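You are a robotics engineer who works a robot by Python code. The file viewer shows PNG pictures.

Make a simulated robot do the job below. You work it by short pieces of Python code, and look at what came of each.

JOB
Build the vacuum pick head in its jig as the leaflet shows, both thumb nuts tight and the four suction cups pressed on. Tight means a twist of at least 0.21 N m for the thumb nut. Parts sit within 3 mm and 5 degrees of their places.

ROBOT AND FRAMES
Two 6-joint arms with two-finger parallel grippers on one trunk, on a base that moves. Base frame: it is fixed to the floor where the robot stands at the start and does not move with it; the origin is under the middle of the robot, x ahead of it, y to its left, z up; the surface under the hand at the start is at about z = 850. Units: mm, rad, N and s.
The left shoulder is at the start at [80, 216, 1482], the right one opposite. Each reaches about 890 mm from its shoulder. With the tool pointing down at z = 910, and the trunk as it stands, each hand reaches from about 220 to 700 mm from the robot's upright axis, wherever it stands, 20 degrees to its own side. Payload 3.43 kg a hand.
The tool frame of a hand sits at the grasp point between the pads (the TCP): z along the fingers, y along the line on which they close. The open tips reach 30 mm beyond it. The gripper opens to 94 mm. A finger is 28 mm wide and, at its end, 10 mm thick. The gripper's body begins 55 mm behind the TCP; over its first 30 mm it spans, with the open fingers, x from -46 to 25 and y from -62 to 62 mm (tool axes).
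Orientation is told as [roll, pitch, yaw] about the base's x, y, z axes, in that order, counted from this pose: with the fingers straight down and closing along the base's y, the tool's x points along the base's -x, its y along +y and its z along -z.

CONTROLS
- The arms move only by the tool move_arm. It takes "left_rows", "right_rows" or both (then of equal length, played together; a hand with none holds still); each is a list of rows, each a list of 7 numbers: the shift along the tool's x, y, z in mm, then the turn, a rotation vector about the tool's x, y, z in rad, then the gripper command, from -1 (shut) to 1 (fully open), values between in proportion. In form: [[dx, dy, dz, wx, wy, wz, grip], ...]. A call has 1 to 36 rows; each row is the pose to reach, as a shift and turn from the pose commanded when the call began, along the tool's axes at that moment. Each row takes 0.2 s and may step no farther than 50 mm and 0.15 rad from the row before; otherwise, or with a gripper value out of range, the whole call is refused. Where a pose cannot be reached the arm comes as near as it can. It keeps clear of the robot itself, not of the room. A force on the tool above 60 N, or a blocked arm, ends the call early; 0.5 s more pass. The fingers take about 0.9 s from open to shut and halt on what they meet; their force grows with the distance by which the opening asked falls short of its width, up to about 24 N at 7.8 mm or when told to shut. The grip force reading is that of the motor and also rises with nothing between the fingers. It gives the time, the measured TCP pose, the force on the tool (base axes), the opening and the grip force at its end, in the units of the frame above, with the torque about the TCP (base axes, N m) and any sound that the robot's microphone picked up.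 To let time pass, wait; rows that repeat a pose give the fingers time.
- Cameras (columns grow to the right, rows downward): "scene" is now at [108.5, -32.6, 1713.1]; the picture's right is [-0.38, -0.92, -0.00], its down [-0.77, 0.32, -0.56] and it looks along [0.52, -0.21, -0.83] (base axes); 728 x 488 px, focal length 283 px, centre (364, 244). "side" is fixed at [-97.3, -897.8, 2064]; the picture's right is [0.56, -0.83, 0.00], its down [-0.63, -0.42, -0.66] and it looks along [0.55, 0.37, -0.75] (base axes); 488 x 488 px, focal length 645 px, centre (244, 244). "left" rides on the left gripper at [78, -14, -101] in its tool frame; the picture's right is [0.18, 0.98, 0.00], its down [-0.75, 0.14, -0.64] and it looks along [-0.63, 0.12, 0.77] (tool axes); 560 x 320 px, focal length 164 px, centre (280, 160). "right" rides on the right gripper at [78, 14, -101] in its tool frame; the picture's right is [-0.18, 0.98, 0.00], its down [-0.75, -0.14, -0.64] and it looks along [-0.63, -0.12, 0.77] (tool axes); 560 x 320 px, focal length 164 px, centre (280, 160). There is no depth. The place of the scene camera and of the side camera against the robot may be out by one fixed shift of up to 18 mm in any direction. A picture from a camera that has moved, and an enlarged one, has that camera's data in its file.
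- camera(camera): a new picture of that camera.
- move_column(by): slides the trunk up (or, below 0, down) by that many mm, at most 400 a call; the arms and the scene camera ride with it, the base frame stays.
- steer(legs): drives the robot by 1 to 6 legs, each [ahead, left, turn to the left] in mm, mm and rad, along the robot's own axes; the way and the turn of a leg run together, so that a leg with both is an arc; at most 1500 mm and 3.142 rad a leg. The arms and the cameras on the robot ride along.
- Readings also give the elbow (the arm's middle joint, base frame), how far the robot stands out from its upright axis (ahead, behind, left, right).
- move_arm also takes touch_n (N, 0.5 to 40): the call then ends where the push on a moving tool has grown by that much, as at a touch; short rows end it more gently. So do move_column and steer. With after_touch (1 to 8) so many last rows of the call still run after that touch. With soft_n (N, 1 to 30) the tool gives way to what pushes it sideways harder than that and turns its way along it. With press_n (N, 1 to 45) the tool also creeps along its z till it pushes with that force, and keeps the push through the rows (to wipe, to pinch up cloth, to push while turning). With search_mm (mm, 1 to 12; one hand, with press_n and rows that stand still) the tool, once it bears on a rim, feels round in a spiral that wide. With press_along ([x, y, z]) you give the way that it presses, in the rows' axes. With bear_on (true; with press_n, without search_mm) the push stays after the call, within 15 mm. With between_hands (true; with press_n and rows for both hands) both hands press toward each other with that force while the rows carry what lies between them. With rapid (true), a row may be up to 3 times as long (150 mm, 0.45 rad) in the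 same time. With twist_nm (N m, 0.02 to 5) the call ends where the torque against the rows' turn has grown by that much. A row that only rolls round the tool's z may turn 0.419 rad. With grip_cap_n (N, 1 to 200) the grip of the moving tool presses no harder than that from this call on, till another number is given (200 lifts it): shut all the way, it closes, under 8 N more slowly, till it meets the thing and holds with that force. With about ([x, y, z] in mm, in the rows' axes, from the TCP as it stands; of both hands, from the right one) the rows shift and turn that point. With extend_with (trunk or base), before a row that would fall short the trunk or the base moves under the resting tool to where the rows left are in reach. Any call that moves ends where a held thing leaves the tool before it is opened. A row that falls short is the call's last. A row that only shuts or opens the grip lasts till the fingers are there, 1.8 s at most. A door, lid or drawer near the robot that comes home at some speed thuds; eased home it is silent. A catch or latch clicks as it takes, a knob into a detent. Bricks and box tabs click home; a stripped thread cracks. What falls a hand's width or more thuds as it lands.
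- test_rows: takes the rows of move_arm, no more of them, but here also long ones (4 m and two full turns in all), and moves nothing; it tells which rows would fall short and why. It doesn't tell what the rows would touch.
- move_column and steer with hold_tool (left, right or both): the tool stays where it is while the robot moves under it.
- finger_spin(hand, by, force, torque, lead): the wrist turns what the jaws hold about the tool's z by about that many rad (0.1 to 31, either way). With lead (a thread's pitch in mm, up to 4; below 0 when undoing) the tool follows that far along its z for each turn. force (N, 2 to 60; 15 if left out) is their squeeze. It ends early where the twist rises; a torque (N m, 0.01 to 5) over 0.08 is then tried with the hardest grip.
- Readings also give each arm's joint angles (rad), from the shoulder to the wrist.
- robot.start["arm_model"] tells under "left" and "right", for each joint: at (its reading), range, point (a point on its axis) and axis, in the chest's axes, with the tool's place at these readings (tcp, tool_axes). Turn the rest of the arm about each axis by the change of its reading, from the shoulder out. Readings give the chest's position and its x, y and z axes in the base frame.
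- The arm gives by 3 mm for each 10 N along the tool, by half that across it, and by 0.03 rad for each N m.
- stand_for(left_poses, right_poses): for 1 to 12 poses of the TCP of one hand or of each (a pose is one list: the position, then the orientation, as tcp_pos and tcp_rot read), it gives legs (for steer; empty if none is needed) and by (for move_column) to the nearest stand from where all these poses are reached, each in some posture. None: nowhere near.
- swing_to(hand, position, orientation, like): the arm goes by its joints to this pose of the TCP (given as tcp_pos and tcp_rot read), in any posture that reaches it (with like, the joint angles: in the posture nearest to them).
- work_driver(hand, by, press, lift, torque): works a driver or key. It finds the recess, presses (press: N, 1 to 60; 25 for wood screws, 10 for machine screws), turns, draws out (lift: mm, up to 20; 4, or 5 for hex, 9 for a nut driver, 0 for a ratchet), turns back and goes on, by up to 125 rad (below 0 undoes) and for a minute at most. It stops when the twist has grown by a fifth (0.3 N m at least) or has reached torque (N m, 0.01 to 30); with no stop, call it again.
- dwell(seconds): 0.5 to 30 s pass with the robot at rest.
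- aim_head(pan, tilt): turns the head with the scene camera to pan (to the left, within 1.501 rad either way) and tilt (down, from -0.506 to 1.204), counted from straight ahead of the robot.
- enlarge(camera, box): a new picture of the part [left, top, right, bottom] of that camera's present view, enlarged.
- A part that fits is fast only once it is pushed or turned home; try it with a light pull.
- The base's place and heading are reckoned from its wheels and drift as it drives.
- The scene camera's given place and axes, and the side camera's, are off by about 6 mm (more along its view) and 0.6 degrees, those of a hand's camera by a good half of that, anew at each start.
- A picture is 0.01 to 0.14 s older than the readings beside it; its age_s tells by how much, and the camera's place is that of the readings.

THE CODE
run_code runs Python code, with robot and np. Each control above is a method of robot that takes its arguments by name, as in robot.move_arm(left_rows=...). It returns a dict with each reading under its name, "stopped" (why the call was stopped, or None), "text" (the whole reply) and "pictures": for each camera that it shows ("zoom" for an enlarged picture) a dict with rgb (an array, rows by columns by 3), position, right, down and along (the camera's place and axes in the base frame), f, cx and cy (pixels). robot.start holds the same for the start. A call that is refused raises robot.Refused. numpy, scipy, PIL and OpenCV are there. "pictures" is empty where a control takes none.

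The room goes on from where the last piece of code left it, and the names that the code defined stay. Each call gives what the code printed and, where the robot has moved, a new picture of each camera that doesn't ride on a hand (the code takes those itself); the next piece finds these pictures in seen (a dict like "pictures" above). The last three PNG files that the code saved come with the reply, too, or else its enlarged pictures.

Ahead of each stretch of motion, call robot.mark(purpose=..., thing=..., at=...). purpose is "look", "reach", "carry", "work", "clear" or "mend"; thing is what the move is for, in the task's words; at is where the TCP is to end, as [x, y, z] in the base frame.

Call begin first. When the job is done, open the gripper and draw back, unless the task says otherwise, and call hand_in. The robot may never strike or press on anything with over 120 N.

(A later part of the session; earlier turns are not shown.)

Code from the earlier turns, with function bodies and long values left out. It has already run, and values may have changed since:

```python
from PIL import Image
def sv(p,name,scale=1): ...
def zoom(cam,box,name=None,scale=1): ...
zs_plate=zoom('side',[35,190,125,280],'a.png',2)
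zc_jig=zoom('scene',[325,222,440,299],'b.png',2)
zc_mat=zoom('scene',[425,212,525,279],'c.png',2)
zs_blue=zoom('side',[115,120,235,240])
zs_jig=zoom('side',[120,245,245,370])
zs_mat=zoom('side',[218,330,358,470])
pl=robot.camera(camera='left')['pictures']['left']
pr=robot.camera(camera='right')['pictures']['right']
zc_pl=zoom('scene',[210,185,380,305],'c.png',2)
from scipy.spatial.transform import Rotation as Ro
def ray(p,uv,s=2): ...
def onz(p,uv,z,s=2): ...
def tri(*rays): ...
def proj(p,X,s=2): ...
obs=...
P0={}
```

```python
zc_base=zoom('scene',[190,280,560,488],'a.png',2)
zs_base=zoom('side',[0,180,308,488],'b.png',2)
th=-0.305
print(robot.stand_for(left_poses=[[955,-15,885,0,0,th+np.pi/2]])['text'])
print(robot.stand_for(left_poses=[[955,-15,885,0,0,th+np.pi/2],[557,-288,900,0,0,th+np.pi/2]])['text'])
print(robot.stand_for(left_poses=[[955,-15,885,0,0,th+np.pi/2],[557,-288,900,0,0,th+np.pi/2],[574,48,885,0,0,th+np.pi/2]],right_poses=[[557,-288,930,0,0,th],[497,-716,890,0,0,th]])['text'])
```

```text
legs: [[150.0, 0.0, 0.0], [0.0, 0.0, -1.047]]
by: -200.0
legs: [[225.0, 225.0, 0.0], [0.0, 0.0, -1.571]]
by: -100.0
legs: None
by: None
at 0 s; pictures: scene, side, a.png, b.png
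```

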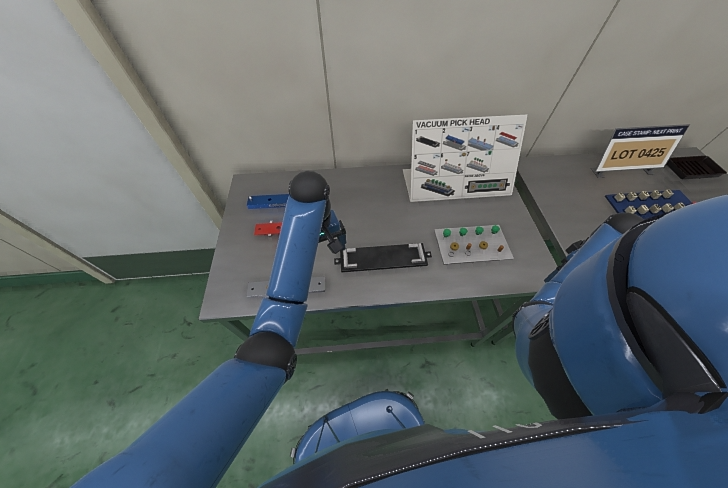

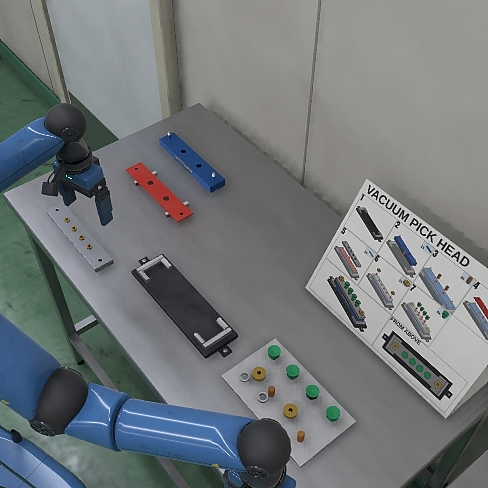

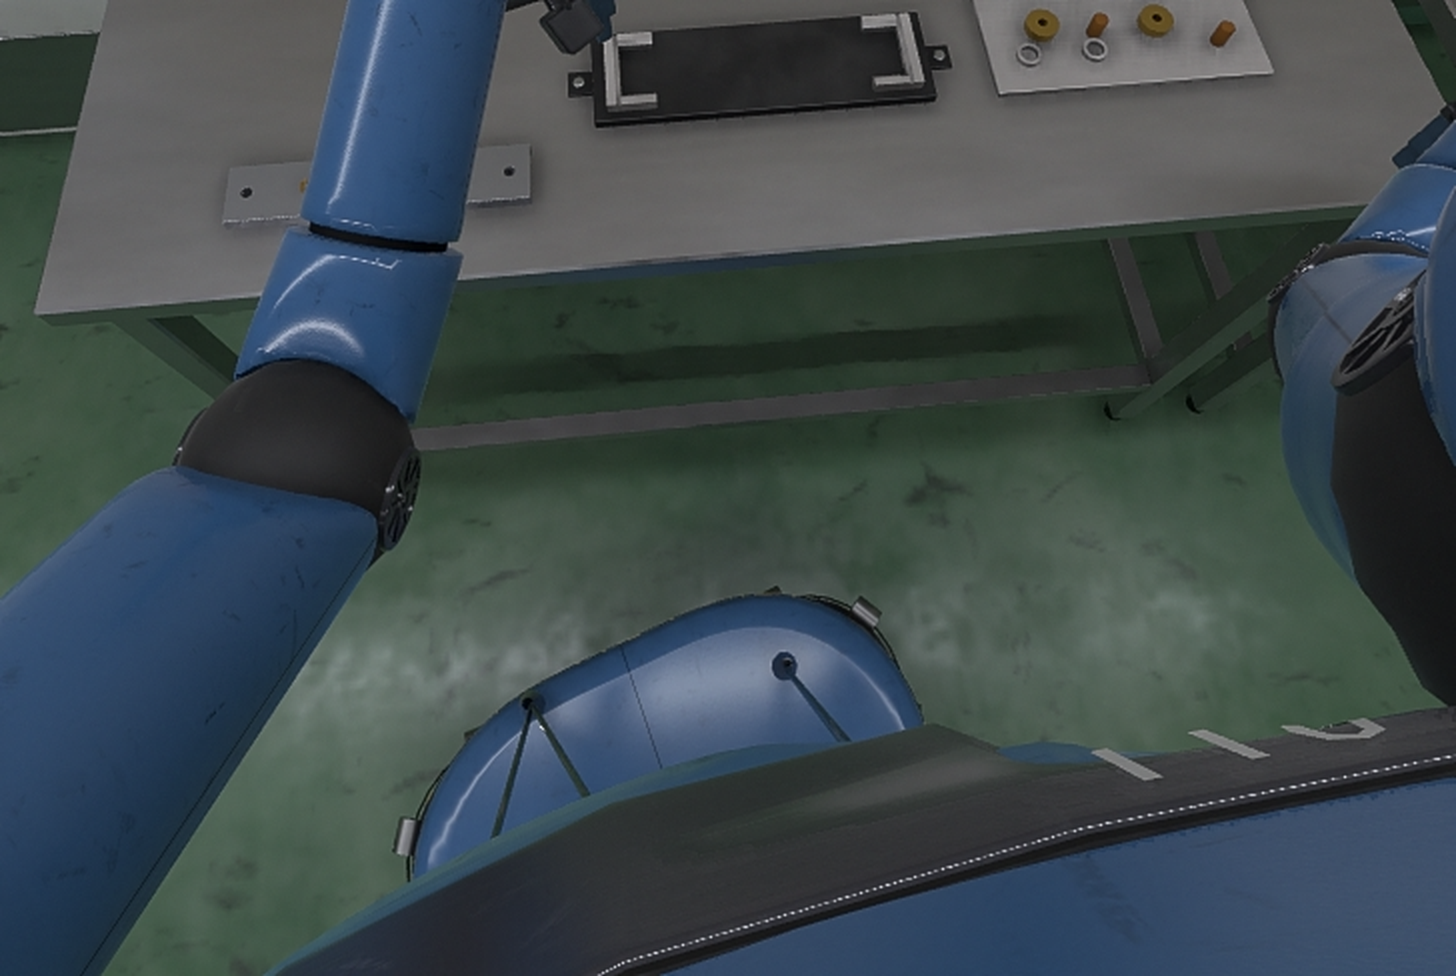

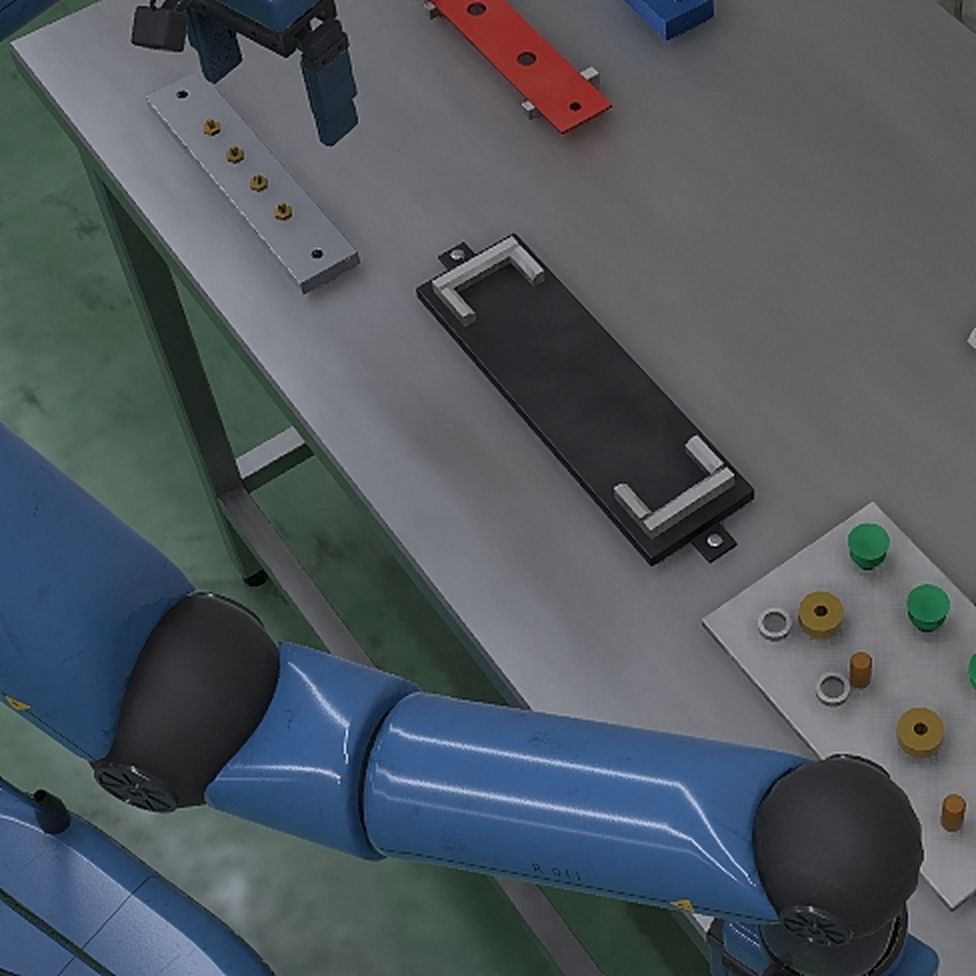

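```python
ev=np.array([np.cos(th),np.sin(th),0]); ew=np.array([-np.sin(th),np.cos(th),0])
def vw(X): X=np.array(X); return np.array([X@ev,X@ew,X[2]])
print('table edge',vw(onz(zc_base,(36,313),850)),vw(onz(zc_base,(1360,205),850)),vw(onz(zs_base,(12,44),850)))
print('foot R',vw(onz(zc_base,(1112,412),0)),'foot L',vw(onz(zs_base,(255,580),0)))
for z in (150,200,250,300):
    print(z,'rail front',vw(onz(zc_base,(420,447),z)),vw(onz(zc_base,(1145,383),z)),vw(onz(zs_base,(220,500),z)),vw(onz(zs_base,(555,975),z)), vw(onz(pr,(800,133),z)),vw(onz(pr,(800,148),z)))
for z in (100,200,300):
    print(z,[onz(zc_base,uv,z)[:2].round() for uv in [(398,835),(418,810),(440,770),(468,733),(530,695),(622,645),(700,608),(772,588),(825,597),(872,604),(895,650),(920,715)]])
print(tri(ray(zc_base,(785,665)),ray(zs_base,(54,820))))
```

```text
table edge [456.35 488.55 850.  ] [ 455.98 -597.04  850.  ] [449.64 485.54 850.  ]
foot R [ 500.57 -673.85    0.  ] foot L [476.94 446.28   0.  ]
150 rail front [501.67 325.32 150.  ] [ 500.99 -672.03  150.  ] [474.96 462.97 150.  ] [ 464.96 -199.6   150.  ] [461.99  23.57 150.  ] [494.63  43.94 150.  ]
200 rail front [489.24 314.96 200.  ] [ 488.59 -650.49  200.  ] [467.17 427.75 200.  ] [ 457.44 -217.52  200.  ] [456.84  -9.55 200.  ] [487.76   9.75 200.  ]
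250 rail front [476.82 304.6  250.  ] [ 476.19 -628.95  250.  ] [459.38 392.52 250.  ] [ 449.91 -235.44  250.  ] [451.69 -42.68 250.  ] [480.9  -24.45 250.  ]
300 rail front [464.4  294.25 300.  ] [ 463.79 -607.4   300.  ] [451.59 357.29 300.  ] [ 442.38 -253.36  300.  ] [446.54 -75.81 300.  ] [474.04 -58.65 300.  ]
100 [array([178., 301.]), array([192., 274.]), array([220., 239.]), array([244., 198.]), array([253., 116.]), array([260.,  -9.]), array([ 261., -116.]), array([ 246., -212.]), array([ 211., -271.]), array([ 180., -323.]), array([ 123., -326.]), array([  50., -321.])]
200 [array([174., 281.]), array([187., 255.]), array([213., 222.]), array([235., 183.]), array([244., 106.]), array([250., -10.]), array([ 251., -111.]), array([ 238., -201.]), array([ 204., -256.]), array([ 176., -305.]), array([ 122., -307.]), array([  54., -303.])]
300 [array([169., 260.]), array([182., 236.]), array([206., 205.]), array([227., 169.]), array([235.,  97.]), array([241., -12.]), array([ 242., -106.]), array([ 229., -189.]), array([ 198., -241.]), array([ 171., -287.]), array([ 121., -289.]), array([  57., -285.])]
(array([ 139.36, -131.62,  693.81]), [2.6, 2.6])
at 0 s; pictures: none, as the robot has not moved
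```

```python
from scipy.spatial.transform import Slerp
D0=np.diag([-1.,1,-1])
S={'r':robot.start}
def upd(r):
    if 'left_tcp_pos' in r or 'right_tcp_pos' in r:
        S['r']={**S['r'],**r}
    return r
def Rof(rpy): return Ro.from_euler('xyz',rpy).as_matrix()@D0
def rpyof(R): return Ro.from_matrix(R@D0).as_euler('xyz')
def pose(h): return np.array(S['r'][h+'_tcp_pos'],float),Rof(S['r'][h+'_tcp_rot'])
def g_of(w): return float(np.clip(w/47.-1,-1,1))
G={'left':1.,'right':1.}
def relrow(p0,R0,p,R,g): return [*(R0.T@(p-p0)),*Ro.from_matrix(R0.T@R).as_rotvec(),g]
def plan(h,wps,rot=None,g=None,blend=40,vmax=42,wmax=0.13,rot_span=(0,1),g_span=(0,0.8),start=None,nmin=2,ramp=2.5,hold=0):
    """smooth path through way points (corners rounded), turning and setting the grip on the way"""
    p0,R0=pose(h) if start is None else start
    R1=R0 if rot is None else (Rof(rot) if np.ndim(rot)==1 else rot)
    g0=G[h]; g1=g0 if g is None else g
    P=[p0]+[np.array(w,float) for w in wps]; pts=[P[0]]
    bl=blend if np.ndim(blend) else [blend]*len(P)
    for i in range(1,len(P)-1):
        a,b,c=P[i-1],P[i],P[i+1]; la,lc=np.linalg.norm(a-b),np.linalg.norm(c-b)
        ra=min(bl[i-1],la*(0.5 if i>1 else 0.7)); rc=min(bl[i-1],lc*(0.5 if i<len(P)-2 else 0.7))
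        A=b+(a-b)/la*ra; C=b+(c-b)/lc*rc
        for t in np.linspace(0,1,15): pts.append((1-t)**2*A+2*t*(1-t)*b+t*t*C)
    pts.append(P[-1]); pts=np.array(pts)
    s=np.r_[0,np.cumsum(np.linalg.norm(np.diff(pts,axis=0),axis=1)+1e-9)]; L=s[-1]
    rv=Ro.from_matrix(R0.T@R1).as_rotvec()
    for n in range(nmin,37):
        k=np.arange(n)+0.5; v=np.minimum(1,np.minimum(k/ramp,(n-k)/ramp)); f=np.cumsum(v)/v.sum()
        fr=np.clip((f-rot_span[0])/(rot_span[1]-rot_span[0]),0,1)
        if np.diff(np.r_[0,f]).max()*L<=vmax and np.diff(np.r_[0,fr]).max()*np.linalg.norm(rv)<=wmax: break
    fg=np.clip((f-g_span[0])/(g_span[1]-g_span[0]),0,1)
    rows=[]
    for a,b,c in zip(f,fr,fg):
        p=np.array([np.interp(a*L,s,pts[:,j]) for j in range(3)])
        rows.append([float(x) for x in (*(R0.T@(p-p0)),*(rv*b),g0+(g1-g0)*c)])
    return rows+[rows[-1]]*hold
def show(r,h):
    print('t',r.get('time'),'stopped',r.get('stopped'),'pos',r[h+'_tcp_pos'],'vw',vw(r[h+'_tcp_pos']),'rot',[float(x) for x in r[h+'_tcp_rot']],'F',r[h+'_wrist_force'],'T',r[h+'_torque'],'w',r[h+'_grip_width'],'gf',r[h+'_gripper_force'])
    known=set(robot.start.keys())
    for l in r['text'].split('\n'):
        if l.split(':')[0] not in known: print('  >',l)
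def run(h,rows,**kw):
    r=upd(robot.move_arm(**{h+'_rows':rows},**kw)); G[h]=rows[-1][6]; show(r,h); return r
def go(h,wps,rot=None,g=None,kw={},**k): return run(h,plan(h,wps,rot,g,**k),**kw)
def W(v,w,z): return ev*v+ew*w+np.array([0,0,z])
def tst(h,poses):
    p0,R0=pose(h)
    return robot.test_rows(**{h+'_rows':[[float(x) for x in relrow(p0,R0,np.array(p[:3],float),Rof(p[3:]),G[h])] for p in poses]})['text']
hp=np.pi/2
print(tst('left',[[718,272,1080,0,0,-hp]]))
print(tst('left',[[718,272,1080,0,0,-hp],[718,272,1050,0,0,-hp]]))
print(tst('left',[[718,272,1080,0,0,-hp],[418,-110,980,0,0,-hp],[418,-110,890,0,0,-hp],[576,227,960,0,0,-hp],[576,227,885,0,0,-hp],[333,218,970,0,0,-hp],[333,218,882,0,0,-hp]]))
print(tst('right',[[490,-534,960,0,0,0],[490,-534,890,0,0,0],[435,-370,890,0,0,0],[418,0,990,0,0,0],[418,-218,990,0,0,hp],[418,0,990,0,0,hp],[418,-218,990,0,0,0],[418,0,990,0,0,-hp]]))
print('leaflet',vw(onz(robot.start['pictures']['scene'],(410,201),850,1)),vw(onz(robot.start['pictures']['scene'],(512,195),850,1)))
```

```text
every row is in reach
every row is in reach
every row is in reach
right hand would fall short: row 4, 5, 6, 7, 8 (row 4: the arm would meet the other arm; short by 131.0 mm and 0.0 rad; no clear posture reaches the last pose from here; it does with the base 71.0 mm ahead and 71.0 to the left; it does with the tool turned by [0.367, -0.367, 0.0] rad about the base axes; with extend_with the robot looks for a place from which the rows are in reach)
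leaflet [ 892.21 -255.14  850.  ] [ 888.99 -685.33  850.  ]
at 0 s; pictures: scene, side
```

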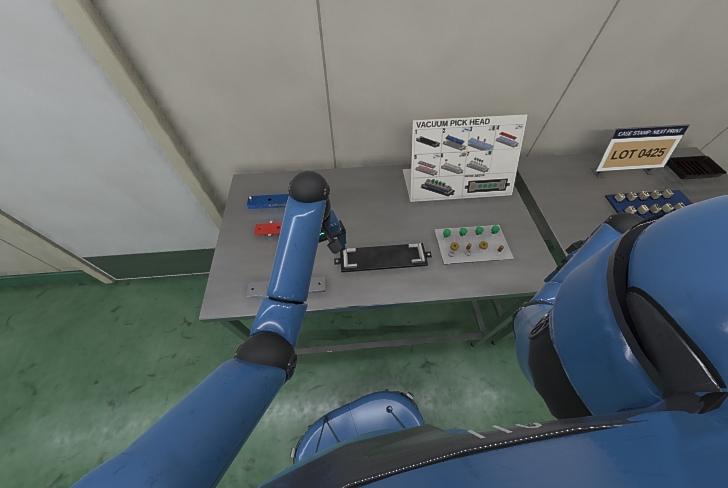

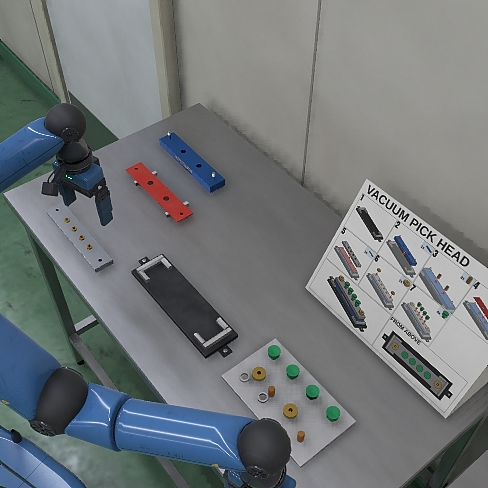

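```python
import cv2
from scipy import ndimage as ndi, optimize as opt
SIZE={'scene':(728,488),'side':(488,488),'left':(560,320),'right':(560,320)}
def cam(c): return robot.camera(camera=c)['pictures'][c]
def zoomat(c,base,X,k=6,name=None,scale=2):
    uv=proj(base,X,1); Wd,H=SIZE[c]; bw,bh=Wd/k,H/k
    l=float(np.clip(uv[0]-bw/2,0,Wd-bw)); t=float(np.clip(uv[1]-bh/2,0,H-bh))
    return zoom(c,[int(l),int(t),int(l+bw),int(t+bh)],name,scale)
def sample(p,X):
    uv=proj(p,X,1)-0.5
    return np.stack([ndi.map_coordinates(p['rgb'][:,:,i].astype(float),[uv[...,1],uv[...,0]],order=1,mode='nearest') for i in range(3)],-1)
def rect(p,X,half,res,half2=None):
    a=np.arange(-half,half+1e-6,res); b=a if half2 is None else np.arange(-half2,half2+1e-6,res)
    A,B=np.meshgrid(b,a,indexing='ij')   # rows: -v, cols: -w
    return sample(p,np.array(X)-A[...,None]*ev-B[...,None]*ew)
def circfit(p,X,r,search=10,dr=0.8,arc=None):
    """fit a level circle near X; returns centre (on plane z), radius, score, thumbnail"""
    X=np.array(X,float); an=np.linspace(0,2*np.pi,72,endpoint=False) if arc is None else np.linspace(arc[0],arc[1],60)
    res=r/25.; half=(r+dr+search+2); half=np.ceil(half/res)*res
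    im=rect(p,X,half,res); pix=np.linalg.norm(X-p['position'])/p['f']
    lg=np.log(im+20); sg=max(0.8*pix/res,1.0)
    gy=np.stack([ndi.gaussian_filter(lg[...,i],sg,order=(1,0)) for i in range(3)],-1)
    gx=np.stack([ndi.gaussian_filter(lg[...,i],sg,order=(0,1)) for i in range(3)],-1)
    c0=half/res; sn,cs=np.sin(an),np.cos(an)
    def sc(y,x,rr):
        Y=np.asarray(y)[...,None]+rr*sn; Xx=np.asarray(x)[...,None]+rr*cs
        g=sum((ndi.map_coordinates(gy[...,i],[Y,Xx],order=1)*sn+ndi.map_coordinates(gx[...,i],[Y,Xx],order=1)*cs)**2 for i in range(3))
        return (g**0.2).mean(-1)
    o=np.arange(-search/res,search/res+.1,max(1.5,sg)); YY,XX=np.meshgrid(c0+o,c0+o,indexing='ij'); best=(-1,)
    for rr in np.linspace(r-dr,r+dr,5 if dr>0 else 1)/res:
        s=sc(YY,XX,rr); i=np.unravel_index(s.argmax(),s.shape)
        if s[i]>best[0]: best=(s[i],YY[i],XX[i],rr)
    x0=np.array(best[1:]); cl=lambda q: np.clip(q,(r-dr)/res,(r+dr)/res)
    o=opt.minimize(lambda q:-sc(q[0],q[1],cl(q[2])),x0,method='Nelder-Mead',options=dict(xatol=0.02,fatol=1e-6,initial_simplex=np.vstack([x0,x0+np.eye(3)])))
    y,x,rr=o.x; rr=cl(rr); C=X-(y-c0)*res*ev-(x-c0)*res*ew
    tb=np.ascontiguousarray(np.clip(rect(p,C,r*2,r/40.)*1.4,0,255).astype(np.uint8)[:160,:160])
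    for a in an[::3]: cv2.circle(tb,(int(round(80+rr*res/(r/40.)*np.cos(a))),int(round(80+rr*res/(r/40.)*np.sin(a)))),0,(255,255,0),-1)
    return C,rr*res,-o.fun,tb
def sheet(tbs,name,n=8):
    if not tbs: return
    h,w=tbs[0][1].shape[:2]; n=min(n,len(tbs)); im=np.zeros((h*((len(tbs)+n-1)//n),w*n,3),np.uint8)
    for i,(t,b) in enumerate(tbs):
        b=b.copy(); cv2.putText(b,t,(2,12),0,0.42,(255,255,255),1); im[i//n*h:i//n*h+h,i%n*w:i%n*w+w]=b
    Image.fromarray(im).save(name)
RAD={'boltL':4.5,'boltR':4.5,'greyL':5,'greyR':5,'redL':5,'red2':8,'blue2':8,'nut1':4.2,'nut2':4.2,'cup1':14,'cup2':14,'cup3':14,'cup4':14,'ring1':8,'ring2':8,'redR':5,'red3':8,'blue3':8}
P0['redR']=P0['redL']-216*ew; P0['red3']=P0['redL']-146*ew; P0['blue3']=P0['blue2']-76*ew
OBS=[]; EPOCH=[0]; SHOT=[0]
def meta(p): return {k:p[k] for k in ('position','right','down','along','f','cx','cy')}
def observe0(c,names,search=12):
    base=cam(c); tbs=[]; SHOT[0]+=1
    for n in names:
        p=zoomat(c,base,P0[n]); C,r,s,tb=circfit(p,P0[n],RAD[n],search)
        OBS.append(dict(cam=c,name=n,p=meta(p),uv=proj(p,C,1),ep=EPOCH[0],shot=SHOT[0])); tbs.append((f'{c} {n} {r:.2f}',tb))
    return tbs
tbs=observe0('side',list(RAD))+observe0('scene',[n for n in RAD if n not in('redR','red3','blue3')])+observe0('left',['boltL','boltR','greyL','greyR','redR'],20)
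sheet(tbs,'a.png')
```

```text
at 0 s; pictures: a.png
```

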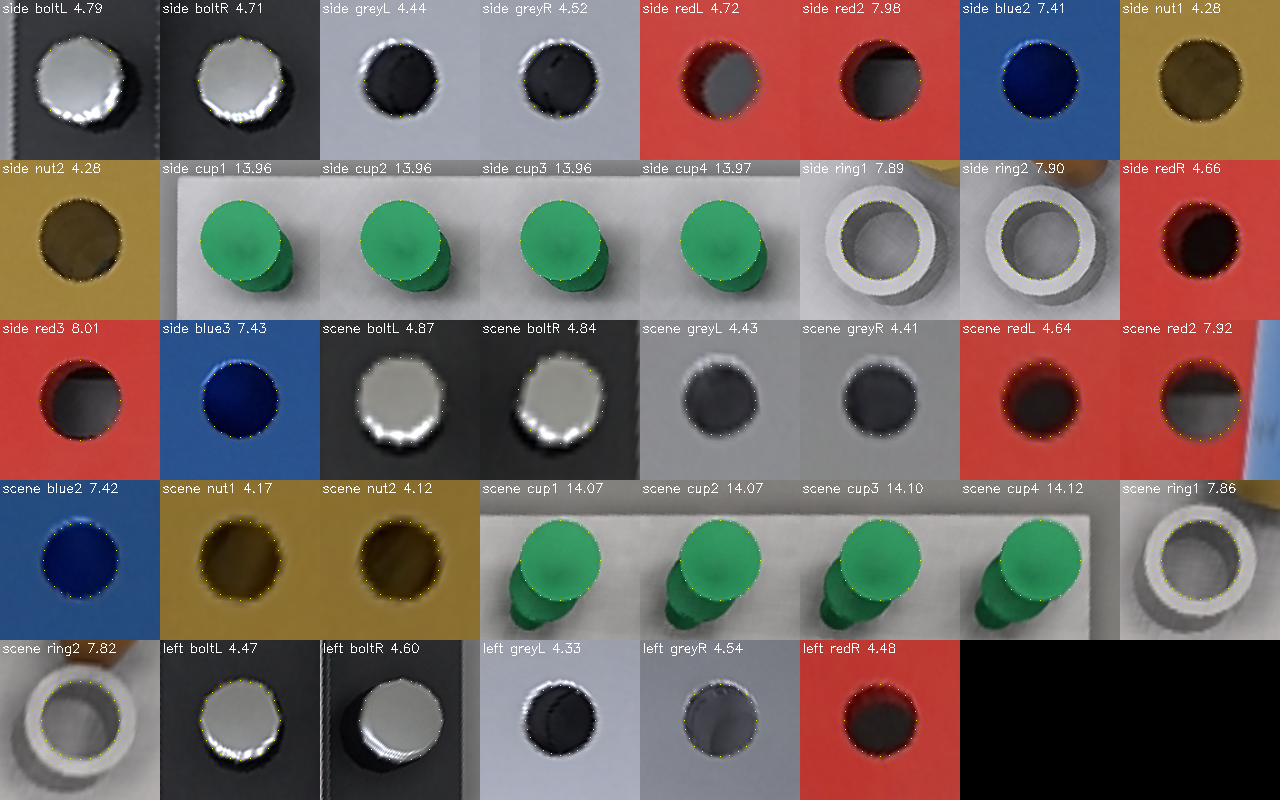

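```python
robot.mark(purpose='reach',thing='blue body of the vacuum pick head',at=[955,-15,890])
r=upd(robot.steer(legs=[[198.5,-30.5,-0.305]])); print(r['text'])
```

```text
time: 6.1
left_tcp_pos: [649.7, -247.6, 1098.0]
left_tcp_rot: [0.001, 0.0, -0.238]
left_wrist_force: [0.1, -0.1, -0.5]
left_torque: [-0.03, 0.03, 0.01]
left_grip_width: 93.7
left_gripper_force: 0.1
left_joint angles: [-0.586, 0.588, 0.0, 1.422, 0.0, -2.011, 0.586]
left_elbow: [446.5, -23.5, 1199.2]
right_tcp_pos: [226.1, -786.8, 998.5]
right_tcp_rot: [0.0, 0.0, -0.238]
right_wrist_force: [1.1, -0.1, 0.2]
right_torque: [0.0, 0.01, -0.01]
right_grip_width: 94.0
right_gripper_force: 0.0
right_joint angles: [1.25, 0.466, 0.0, 1.314, 0.0, -1.78, -1.25]
right_elbow: [200.6, -471.1, 1174.8]
trunk travel left (down, up): [-814.0, 26.0]
robot x, y, heading: [160.1, -43.1, -0.242]
stands out: [580.0, 369.0, 345.0, 766.0]
chest position: [158.2, -45.1, 1481.8]
chest axes: [[0.9716, -0.2367, -0.0002], [0.2367, 0.9716, 0.0002], [0.0001, -0.0002, 1.0]]
head pan, tilt: [-0.391, 0.976]
stops so far: 1
stopped in leg 1: the robot was blocked (the scanner: something stands in the base's way); the commanded pose is now the measured one
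at 6 s; pictures: scene, side
```

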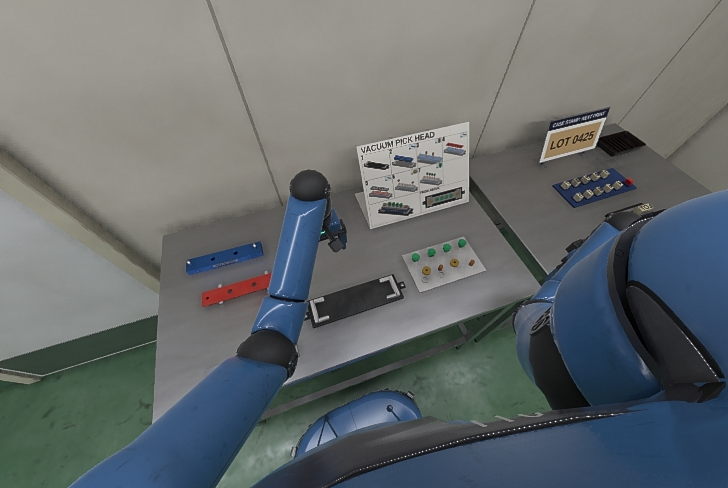

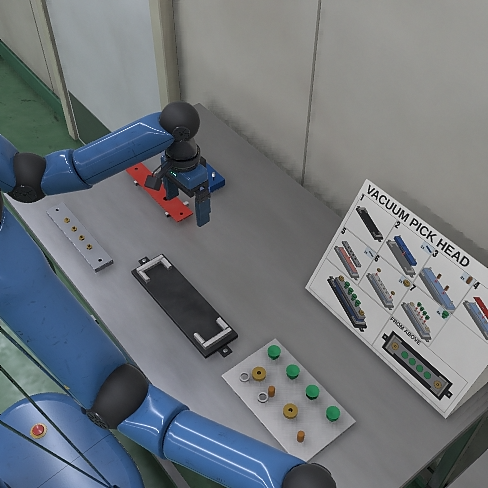

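```python
EPOCH[0]=1
tbs=observe0('scene',[n for n in RAD if n not in('redR','greyR','boltL')],15)+observe0('left',['boltL','boltR'],20)
sheet(tbs,'a.png')
sv(cam('left'),'b.png',2)
zb=zoom('scene',[230,300,510,488],'c.png',2)
```

```text
at 6 s; pictures: a.png, b.png, c.png
```

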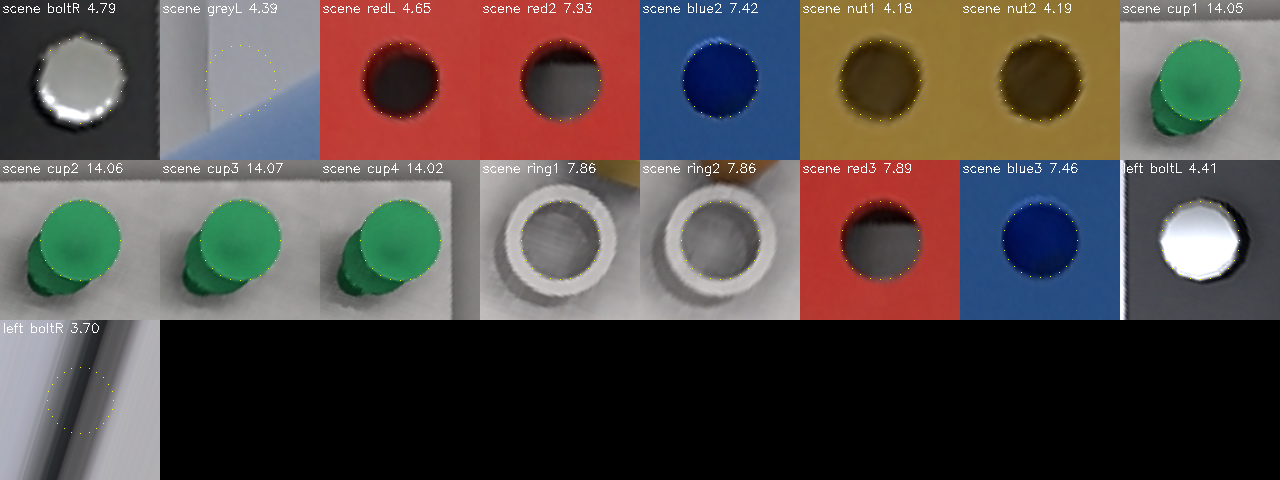

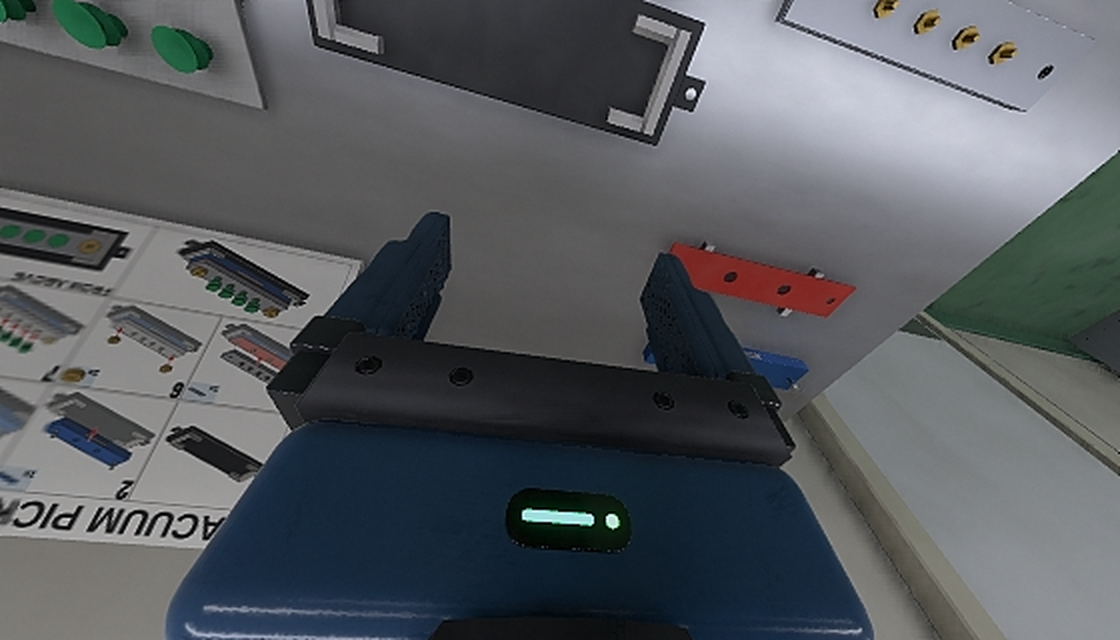

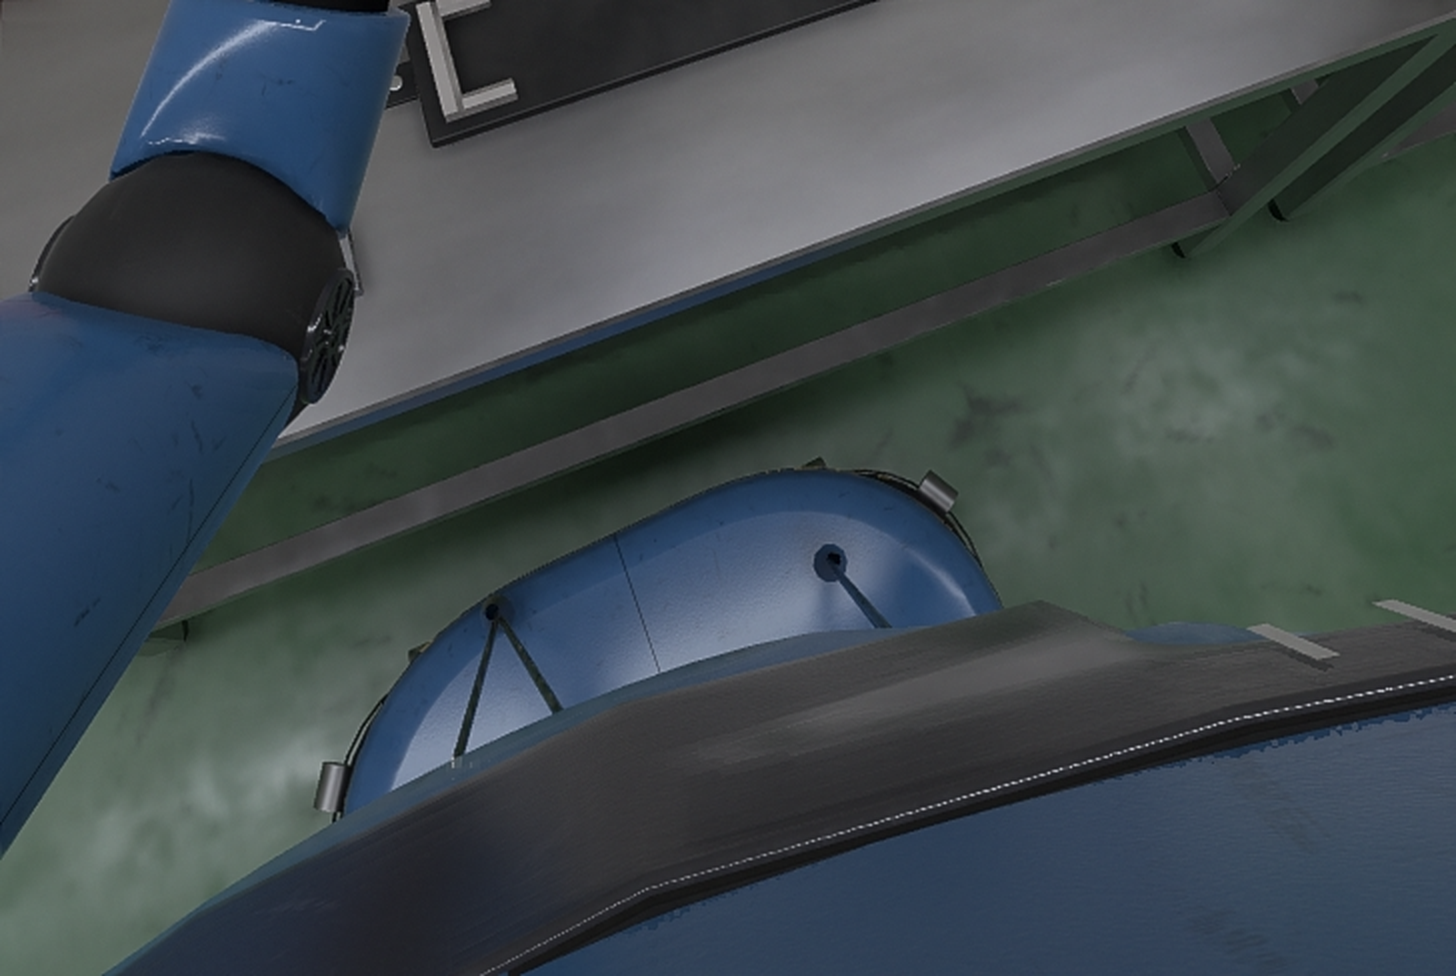

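```python
OBS=[o for o in OBS if not(o['ep']==1 and (o['cam'],o['name']) in [('scene','greyL'),('left','boltR')])]
sheet(observe0('left',['cup1','red2','red3','redL','greyL'],22),'a.png')
from scipy.sparse import lil_matrix
CAMS=['scene','side','left','right']
CAL={c:np.zeros(6) for c in CAMS}; PT={k:v.copy() for k,v in P0.items()}; EP={}; SH={}
LEVEL=[['cup1','cup2','cup3','cup4'],['nut1','nut2'],['ring1','ring2'],['boltL','boltR'],['greyL','greyR'],['redL','red2','red3','redR'],['blue2','blue3']]
EXTRA=[]
def Rc(p): return np.stack([p['right'],p['down'],p['along']],1)
def bundle(verbose=True):
    names=sorted({o['name'] for o in OBS}); shots=sorted({o['shot'] for o in OBS}); eps=list(range(EPOCH[0]))
    scam={o['shot']:o['cam'] for o in OBS}
    x0=np.r_[np.concatenate([CAL[c] for c in CAMS]),np.concatenate([EP.get(e,np.zeros(3)) for e in eps]),np.concatenate([SH.get(s,np.zeros(6)) for s in shots]),np.concatenate([PT[n] for n in names])]
    i1=24+3*len(eps); i2=i1+6*len(shots)
    ci=np.array([CAMS.index(o['cam']) for o in OBS]); si=np.array([shots.index(o['shot']) for o in OBS]); ni=np.array([names.index(o['name']) for o in OBS]); ei=np.array([o['ep'] for o in OBS])
    pos=np.array([o['p']['position'] for o in OBS]); Rs=np.array([Rc(o['p']) for o in OBS])
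    d=np.array([[(o['uv'][0]-o['p']['cx'])/o['p']['f'],(o['uv'][1]-o['p']['cy'])/o['p']['f'],1] for o in OBS]); d/=np.linalg.norm(d,axis=1)[:,None]
    sg=np.array([o.get('sg',0.35 if 'bolt' in o['name'] else 0.15) for o in OBS])
    pc=np.array([[10,10,12,8,8,8],[10,10,12,8,8,8],[2,2,3,5,5,5],[2,2,3,5,5,5]])
    ps=np.array([{'side':[.01]*6,'scene':[.7,.7,.7,.7,.7,.7]}.get(scam[s],[.5,.5,.5,1,1,1]) for s in shots])
    def res(x,full=False):
        C=x[:24].reshape(4,6); E=np.vstack([x[24:i1].reshape(-1,3),np.zeros(3)]); Sx=x[i1:i2].reshape(-1,6); X=x[i2:].reshape(-1,3)
        e=E[ei]; Xe=X[ni]-np.c_[e[:,:2],np.zeros(len(e))]; Xe=Ro.from_rotvec(np.c_[np.zeros((len(e),2)),-e[:,2]*1e-3]).apply(Xe)
        q=np.einsum('nji,nj->ni',Rs,Xe-pos); c=C[ci]+Sx[si]
        q=Ro.from_rotvec(-c[:,3:]*1e-3).apply(q-c[:,:3])
        er=q-d*np.linalg.norm(q,axis=1)[:,None]
        if full: return er
        Pn=dict(zip(names,X))
        lv=[(Pn[a][2]-Pn[g[0]][2])/0.1 for g in LEVEL for a in g[1:] if a in Pn and g[0] in Pn]
        ex=[np.atleast_1d(f(Pn,dict(zip(CAMS,C)))) for f in EXTRA]
        return np.concatenate([(er/sg[:,None]).ravel(),(C/pc).ravel(),(np.diff(E,axis=0)/[4,4,6]).ravel(),(Sx/ps).ravel(),lv]+ex)
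    o=opt.least_squares(res,x0,loss='soft_l1',f_scale=2.5); x=o.x
    for i,c in enumerate(CAMS): CAL[c]=x[6*i:6*i+6]
    for e in eps: EP[e]=x[24+3*e:27+3*e]
    for i,s in enumerate(shots): SH[s]=x[i1+6*i:i1+6*i+6]
    sd=np.sqrt(np.diag(np.linalg.pinv(o.jac.T@o.jac)))
    for i,n in enumerate(names): PT[n]=x[i2+3*i:i2+3*i+3]
    er=np.linalg.norm(res(x,True),axis=1)
    print('cost',round(o.cost,1),'rms',er.std().round(2),'worst',[(OBS[i]['cam'],OBS[i]['name'],OBS[i]['shot'],round(float(er[i]),2)) for i in np.argsort(-er)[:4]])
    for i,c in enumerate(CAMS): print(c,CAL[c],'+-',sd[6*i:6*i+6])
    if verbose:
        print('ep',EP)
        for i,n in enumerate(names):
            if verbose is True or any(n.startswith(k) for k in verbose): print(n,vw(PT[n]),'+-',sd[i2+3*i:i2+3*i+3])
bundle()
```

```text
cost 8.7 rms 0.03 worst [('left', 'boltR', 3, 0.14), ('scene', 'boltR', 4, 0.13), ('scene', 'boltL', 2, 0.1), ('scene', 'red2', 2, 0.09)]
scene [-5.98  1.25  3.28 -7.36  1.72  3.26] +- [2.71 2.63 5.07 2.52 2.49 3.04]
side [ 2.8   3.07  1.88  3.97  2.61 -3.66] +- [4.97 3.69 9.65 2.29 2.77 3.04]
left [ 0.05  0.03 -0.62 -7.18 -1.62 -1.9 ] +- [1.94 1.93 2.94 2.58 2.52 2.87]
right [ 0.  0.  0. -0. -0. -0.] +- [2. 2. 3. 5. 5. 5.]
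ep {0: array([-2.27, -0.45,  7.94])}
blue2 [922.1  321.48 861.46] +- [4.78 3.49 4.33]
blue3 [921.36 244.42 861.46] +- [4.57 3.08 4.33]
boltL [624.57  60.58 844.93] +- [2.78 2.32 4.32]
boltR [ 626.09 -268.32  844.93] +- [2.64 2.53 4.32]
cup1 [ 697.35 -347.07  873.13] +- [2.77 3.04 4.15]
cup2 [ 697.57 -407.94  873.13] +- [2.83 3.4  4.15]
cup3 [ 697.89 -468.81  873.12] +- [2.91 3.78 4.15]
cup4 [ 698.17 -529.61  873.14] +- [3.01 4.18 4.15]
greyL [535.56 340.12 852.17] +- [3.13 4.01 4.28]
greyR [537.16 121.09 852.17] +- [2.69 2.68 4.28]
nut1 [ 642.34 -363.94  862.05] +- [2.73 3.03 4.21]
nut2 [ 638.71 -469.3   862.05] +- [2.89 3.67 4.21]
red2 [781.72 276.35 853.89] +- [3.87 3.28 4.3 ]
red3 [782.07 199.24 853.88] +- [3.67 2.85 4.3 ]
redL [781.34 347.29 853.88] +- [4.07 3.71 4.3 ]
redR [782.37 128.14 853.89] +- [3.5  2.53 4.3 ]
ring1 [ 616.18 -347.46  852.85] +- [2.71 2.9  4.27]
ring2 [ 616.55 -408.33  852.86] +- [2.8  3.25 4.27]
at 6 s; pictures: a.png
```

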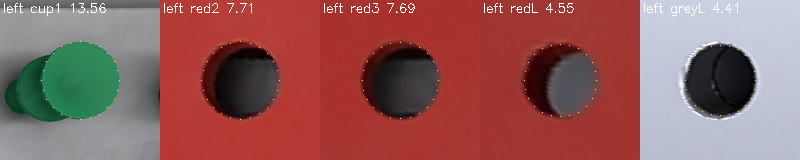

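```python
EXTRA[:]=[lambda P,C:(P['boltL'][2]-856)/3.]
bundle(('blue','bolt','cup'))
B=(PT['blue2']+PT['blue3'])/2
for turn in (0,-0.1,-0.15,-0.2,-0.25,-0.3):
    hd=-0.238+turn; Rz=Ro.from_rotvec([0,0,hd]).as_matrix(); c=np.array([158.2,-45.1,0])
    sl=c+Rz@[80,216,0]; sr=c+Rz@[80,-216,0]
    print(turn,'blue r',np.linalg.norm((B-sl)[:2]).round(),'red r',np.linalg.norm((PT['red2']/2+PT['red3']/2-sl)[:2]).round(),'cup4 r',np.linalg.norm((PT['cup4']-sr)[:2]).round(),'right hand',vw(c+Rz@[243,-703,0]))
```

```text
cost 10.8 rms 0.03 worst [('left', 'boltR', 3, 0.14), ('scene', 'boltR', 4, 0.12), ('scene', 'boltL', 2, 0.1), ('scene', 'red2', 2, 0.09)]
scene [-5.42  0.53  6.31 -7.27  1.61  3.06] +- [2.76 2.63 5.31 2.54 2.5  3.04]
side [-1.45  0.76 11.68  3.95  2.49 -3.88] +- [4.57 3.53 9.11 2.3  2.79 3.04]
left [-0.21  0.88 -4.43 -7.23 -1.51 -2.1 ] +- [1.93 1.93 2.84 2.6  2.53 2.88]
right [-0. -0. -0.  0.  0. -0.] +- [2. 2. 3. 5. 5. 5.]
ep {0: array([-1.05, -1.64,  7.9 ])}
blue2 [917.03 316.64 868.7 ] +- [4.07 3.22 2.98]
blue3 [916.31 240.43 868.7 ] +- [3.89 2.91 2.98]
boltL [622.78  58.53 852.39] +- [2.82 2.24 2.86]
boltR [ 624.37 -266.75  852.39] +- [2.83 2.38 2.86]
cup1 [ 694.88 -344.63  880.24] +- [2.89 2.75 2.79]
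cup2 [ 695.11 -404.84  880.24] +- [2.97 3.02 2.79]
cup3 [ 695.45 -465.04  880.23] +- [3.07 3.31 2.79]
cup4 [ 695.73 -525.17  880.25] +- [3.18 3.63 2.79]
0 blue r 689.0 red r 549.0 cup4 r 541.0 right hand [ 453.96 -680.67    0.  ]
-0.1 blue r 668.0 red r 527.0 cup4 r 554.0 right hand [ 384.11 -706.15    0.  ]
-0.15 blue r 658.0 red r 517.0 cup4 r 561.0 right hand [ 348.32 -716.24    0.  ]
-0.2 blue r 648.0 red r 507.0 cup4 r 569.0 right hand [ 312.07 -724.53    0.  ]
-0.25 blue r 639.0 red r 497.0 cup4 r 578.0 right hand [ 275.45 -730.99    0.  ]
-0.3 blue r 630.0 red r 488.0 cup4 r 586.0 right hand [ 238.55 -735.62    0.  ]
at 6 s; pictures: none, as the robot has not moved
```

```python
robot.mark(purpose='reach',thing='blue body of the vacuum pick head',at=[float(B[0]),float(B[1]),885])
r=upd(robot.steer(legs=[[0,0,-0.2]])); print(r['text'])
```

```text
time: 7.8
left_tcp_pos: [600.1, -342.5, 1099.3]
left_tcp_rot: [0.003, -0.001, -0.437]
left_wrist_force: [0.1, -0.4, -0.1]
left_torque: [-0.03, -0.05, 0.01]
left_grip_width: 93.7
left_gripper_force: 0.0
left_joint angles: [-0.586, 0.588, 0.0, 1.422, 0.0, -2.011, 0.586]
left_elbow: [443.0, -81.8, 1201.9]
right_tcp_pos: [78.1, -785.2, 998.6]
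right_tcp_rot: [0.001, 0.0, -0.441]
right_wrist_force: [-0.1, -0.2, 0.1]
right_torque: [0.0, -0.02, 0.02]
right_grip_width: 94.0
right_gripper_force: 0.0
right_joint angles: [1.25, 0.466, 0.0, 1.314, 0.0, -1.78, -1.25]
right_elbow: [115.2, -469.1, 1176.3]
trunk travel left (down, up): [-814.0, 26.0]
robot x, y, heading: [157.0, -44.6, -0.436]
stands out: [579.0, 384.0, 364.0, 766.0]
chest position: [156.9, -46.4, 1481.7]
chest axes: [[0.9052, -0.4249, 0.0003], [0.4249, 0.9052, 0.0011], [-0.0008, -0.0008, 1.0]]
head pan, tilt: [-0.391, 0.976]
stops so far: 1
at 8 s; pictures: scene, side
```

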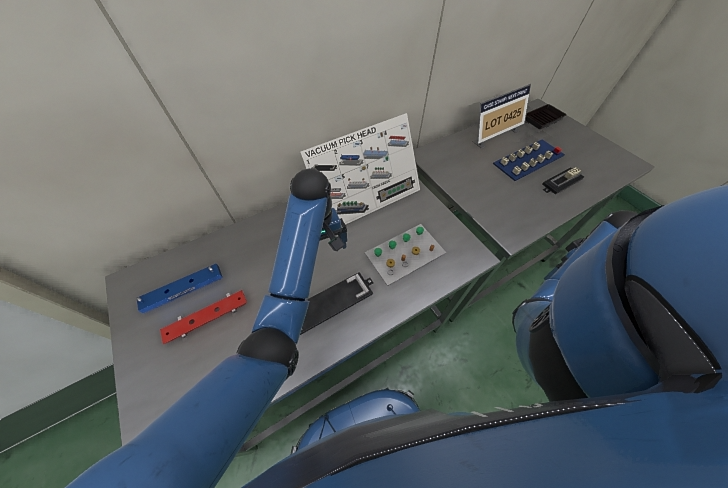

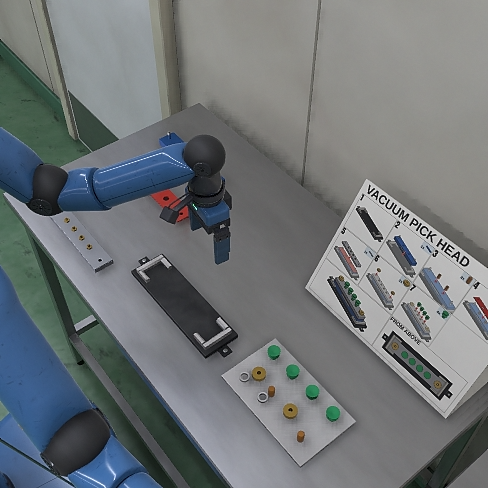

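```python
EPOCH[0]=2
AM=robot.start['arm_model']; LOG=[r]
def fkc(h,q):
    m=AM[h]; R=np.eye(3); t=np.zeros(3)
    for a,pt,ax,qq in zip(m['at'],m['point'],m['axis'],q):
        ax=np.array(ax,float)
        if not ax.any(): continue
        Rj=Ro.from_rotvec(ax/np.linalg.norm(ax)*(qq-a)).as_matrix(); t=t+R@(np.array(pt)-Rj@pt); R=R@Rj
    return R@m['tcp']+t,Ro.from_matrix(R@np.array(m['tool_axes']).T).as_matrix()
def lift(r): return 26-r['trunk travel left (down, up)'][1]
print(r['left_joint angles'].tolist(),r['chest axes'])
pl=cam('left'); pr=cam('right'); ps_=cam('scene')
for p in (pl,pr,ps_): print(p['position'],Rc(p).T.tolist())
print(robot.start['pictures']['scene']['position'],Ro.from_matrix(Rc(ps_)@Rc(robot.start['pictures']['scene']).T).as_rotvec()*1000)
print(Ro.from_matrix(Rc(pl)@Rc([o for o in OBS if o['cam']=='left'][0]['p']).T).as_rotvec()*1000)
P0.update({k:PT[k].copy() for k in RAD})
tbs=observe0('scene',[n for n in RAD if n not in('greyL','greyR','boltL')],15)+observe0('left',['boltL','boltR','cup1','cup2','cup3'],15)
sheet(tbs,'a.png'); sv(pl,'b.png',2)
rows=plan('left',[W(800,-10,1105),[B[0],B[1],1147]],[0,0,th-hp],g_of(76),blend=200,vmax=48)
print(len(rows),robot.test_rows(left_rows=rows)['text'])
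```

```text
Traceback (most recent call last):
  File "code16", line 12, in <module>
    print(r['left_joint angles'].tolist(),r['chest axes'])
          ^^^^^^^^^^^^^^^^^^^^^^^^^^^^^
AttributeError: 'list' object has no attribute 'tolist'
at 8 s; pictures: none, as the robot has not moved
```

```python
pl=cam('left'); pr=cam('right'); ps_=cam('scene')
for p in (pl,pr,ps_): print(p['position'],Rc(p).T.tolist())
print(robot.start['pictures']['scene']['position'],Ro.from_matrix(Rc(ps_)@Rc(robot.start['pictures']['scene']).T).as_rotvec()*1000)
print(Ro.from_matrix(Rc(pl)@Rc([o for o in OBS if o['cam']=='left'][0]['p']).T).as_rotvec()*1000)
P0.update({k:PT[k].copy() for k in RAD})
tbs=observe0('scene',[n for n in RAD if n not in('greyL','greyR','boltL')],15)+observe0('left',['boltL','boltR','cup1','cup2','cup3'],15)
sheet(tbs,'a.png'); sv(pl,'b.png',2)
rows=plan('left',[W(800,-10,1105),[B[0],B[1],1147]],[0,0,th-hp],g_of(76),blend=200,vmax=48)
print(len(rows),robot.test_rows(left_rows=rows)['text'])
```

```text
[ 523.  -322.4 1199.2] [[0.2501, 0.9683, -0.0005], [0.7428, -0.1915, 0.6414], [0.621, -0.1608, -0.7672]]
[  14.1 -739.6 1100.8] [[0.5839, 0.8119, 0.0003], [0.6227, -0.4481, 0.6414], [0.5209, -0.3743, -0.7672]]
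[ 240.9 -121.9 1713.2] [[-0.7377, -0.6751, -0.0011], [-0.5584, 0.6112, -0.561], [0.3794, -0.4132, -0.8278]]
[ 108.5  -32.6 1713.1] [   0.75   -0.74 -438.84]
[   0.65    0.41 -437.58]
14 every row is in reach
at 8 s; pictures: scene, side, a.png, b.png
```

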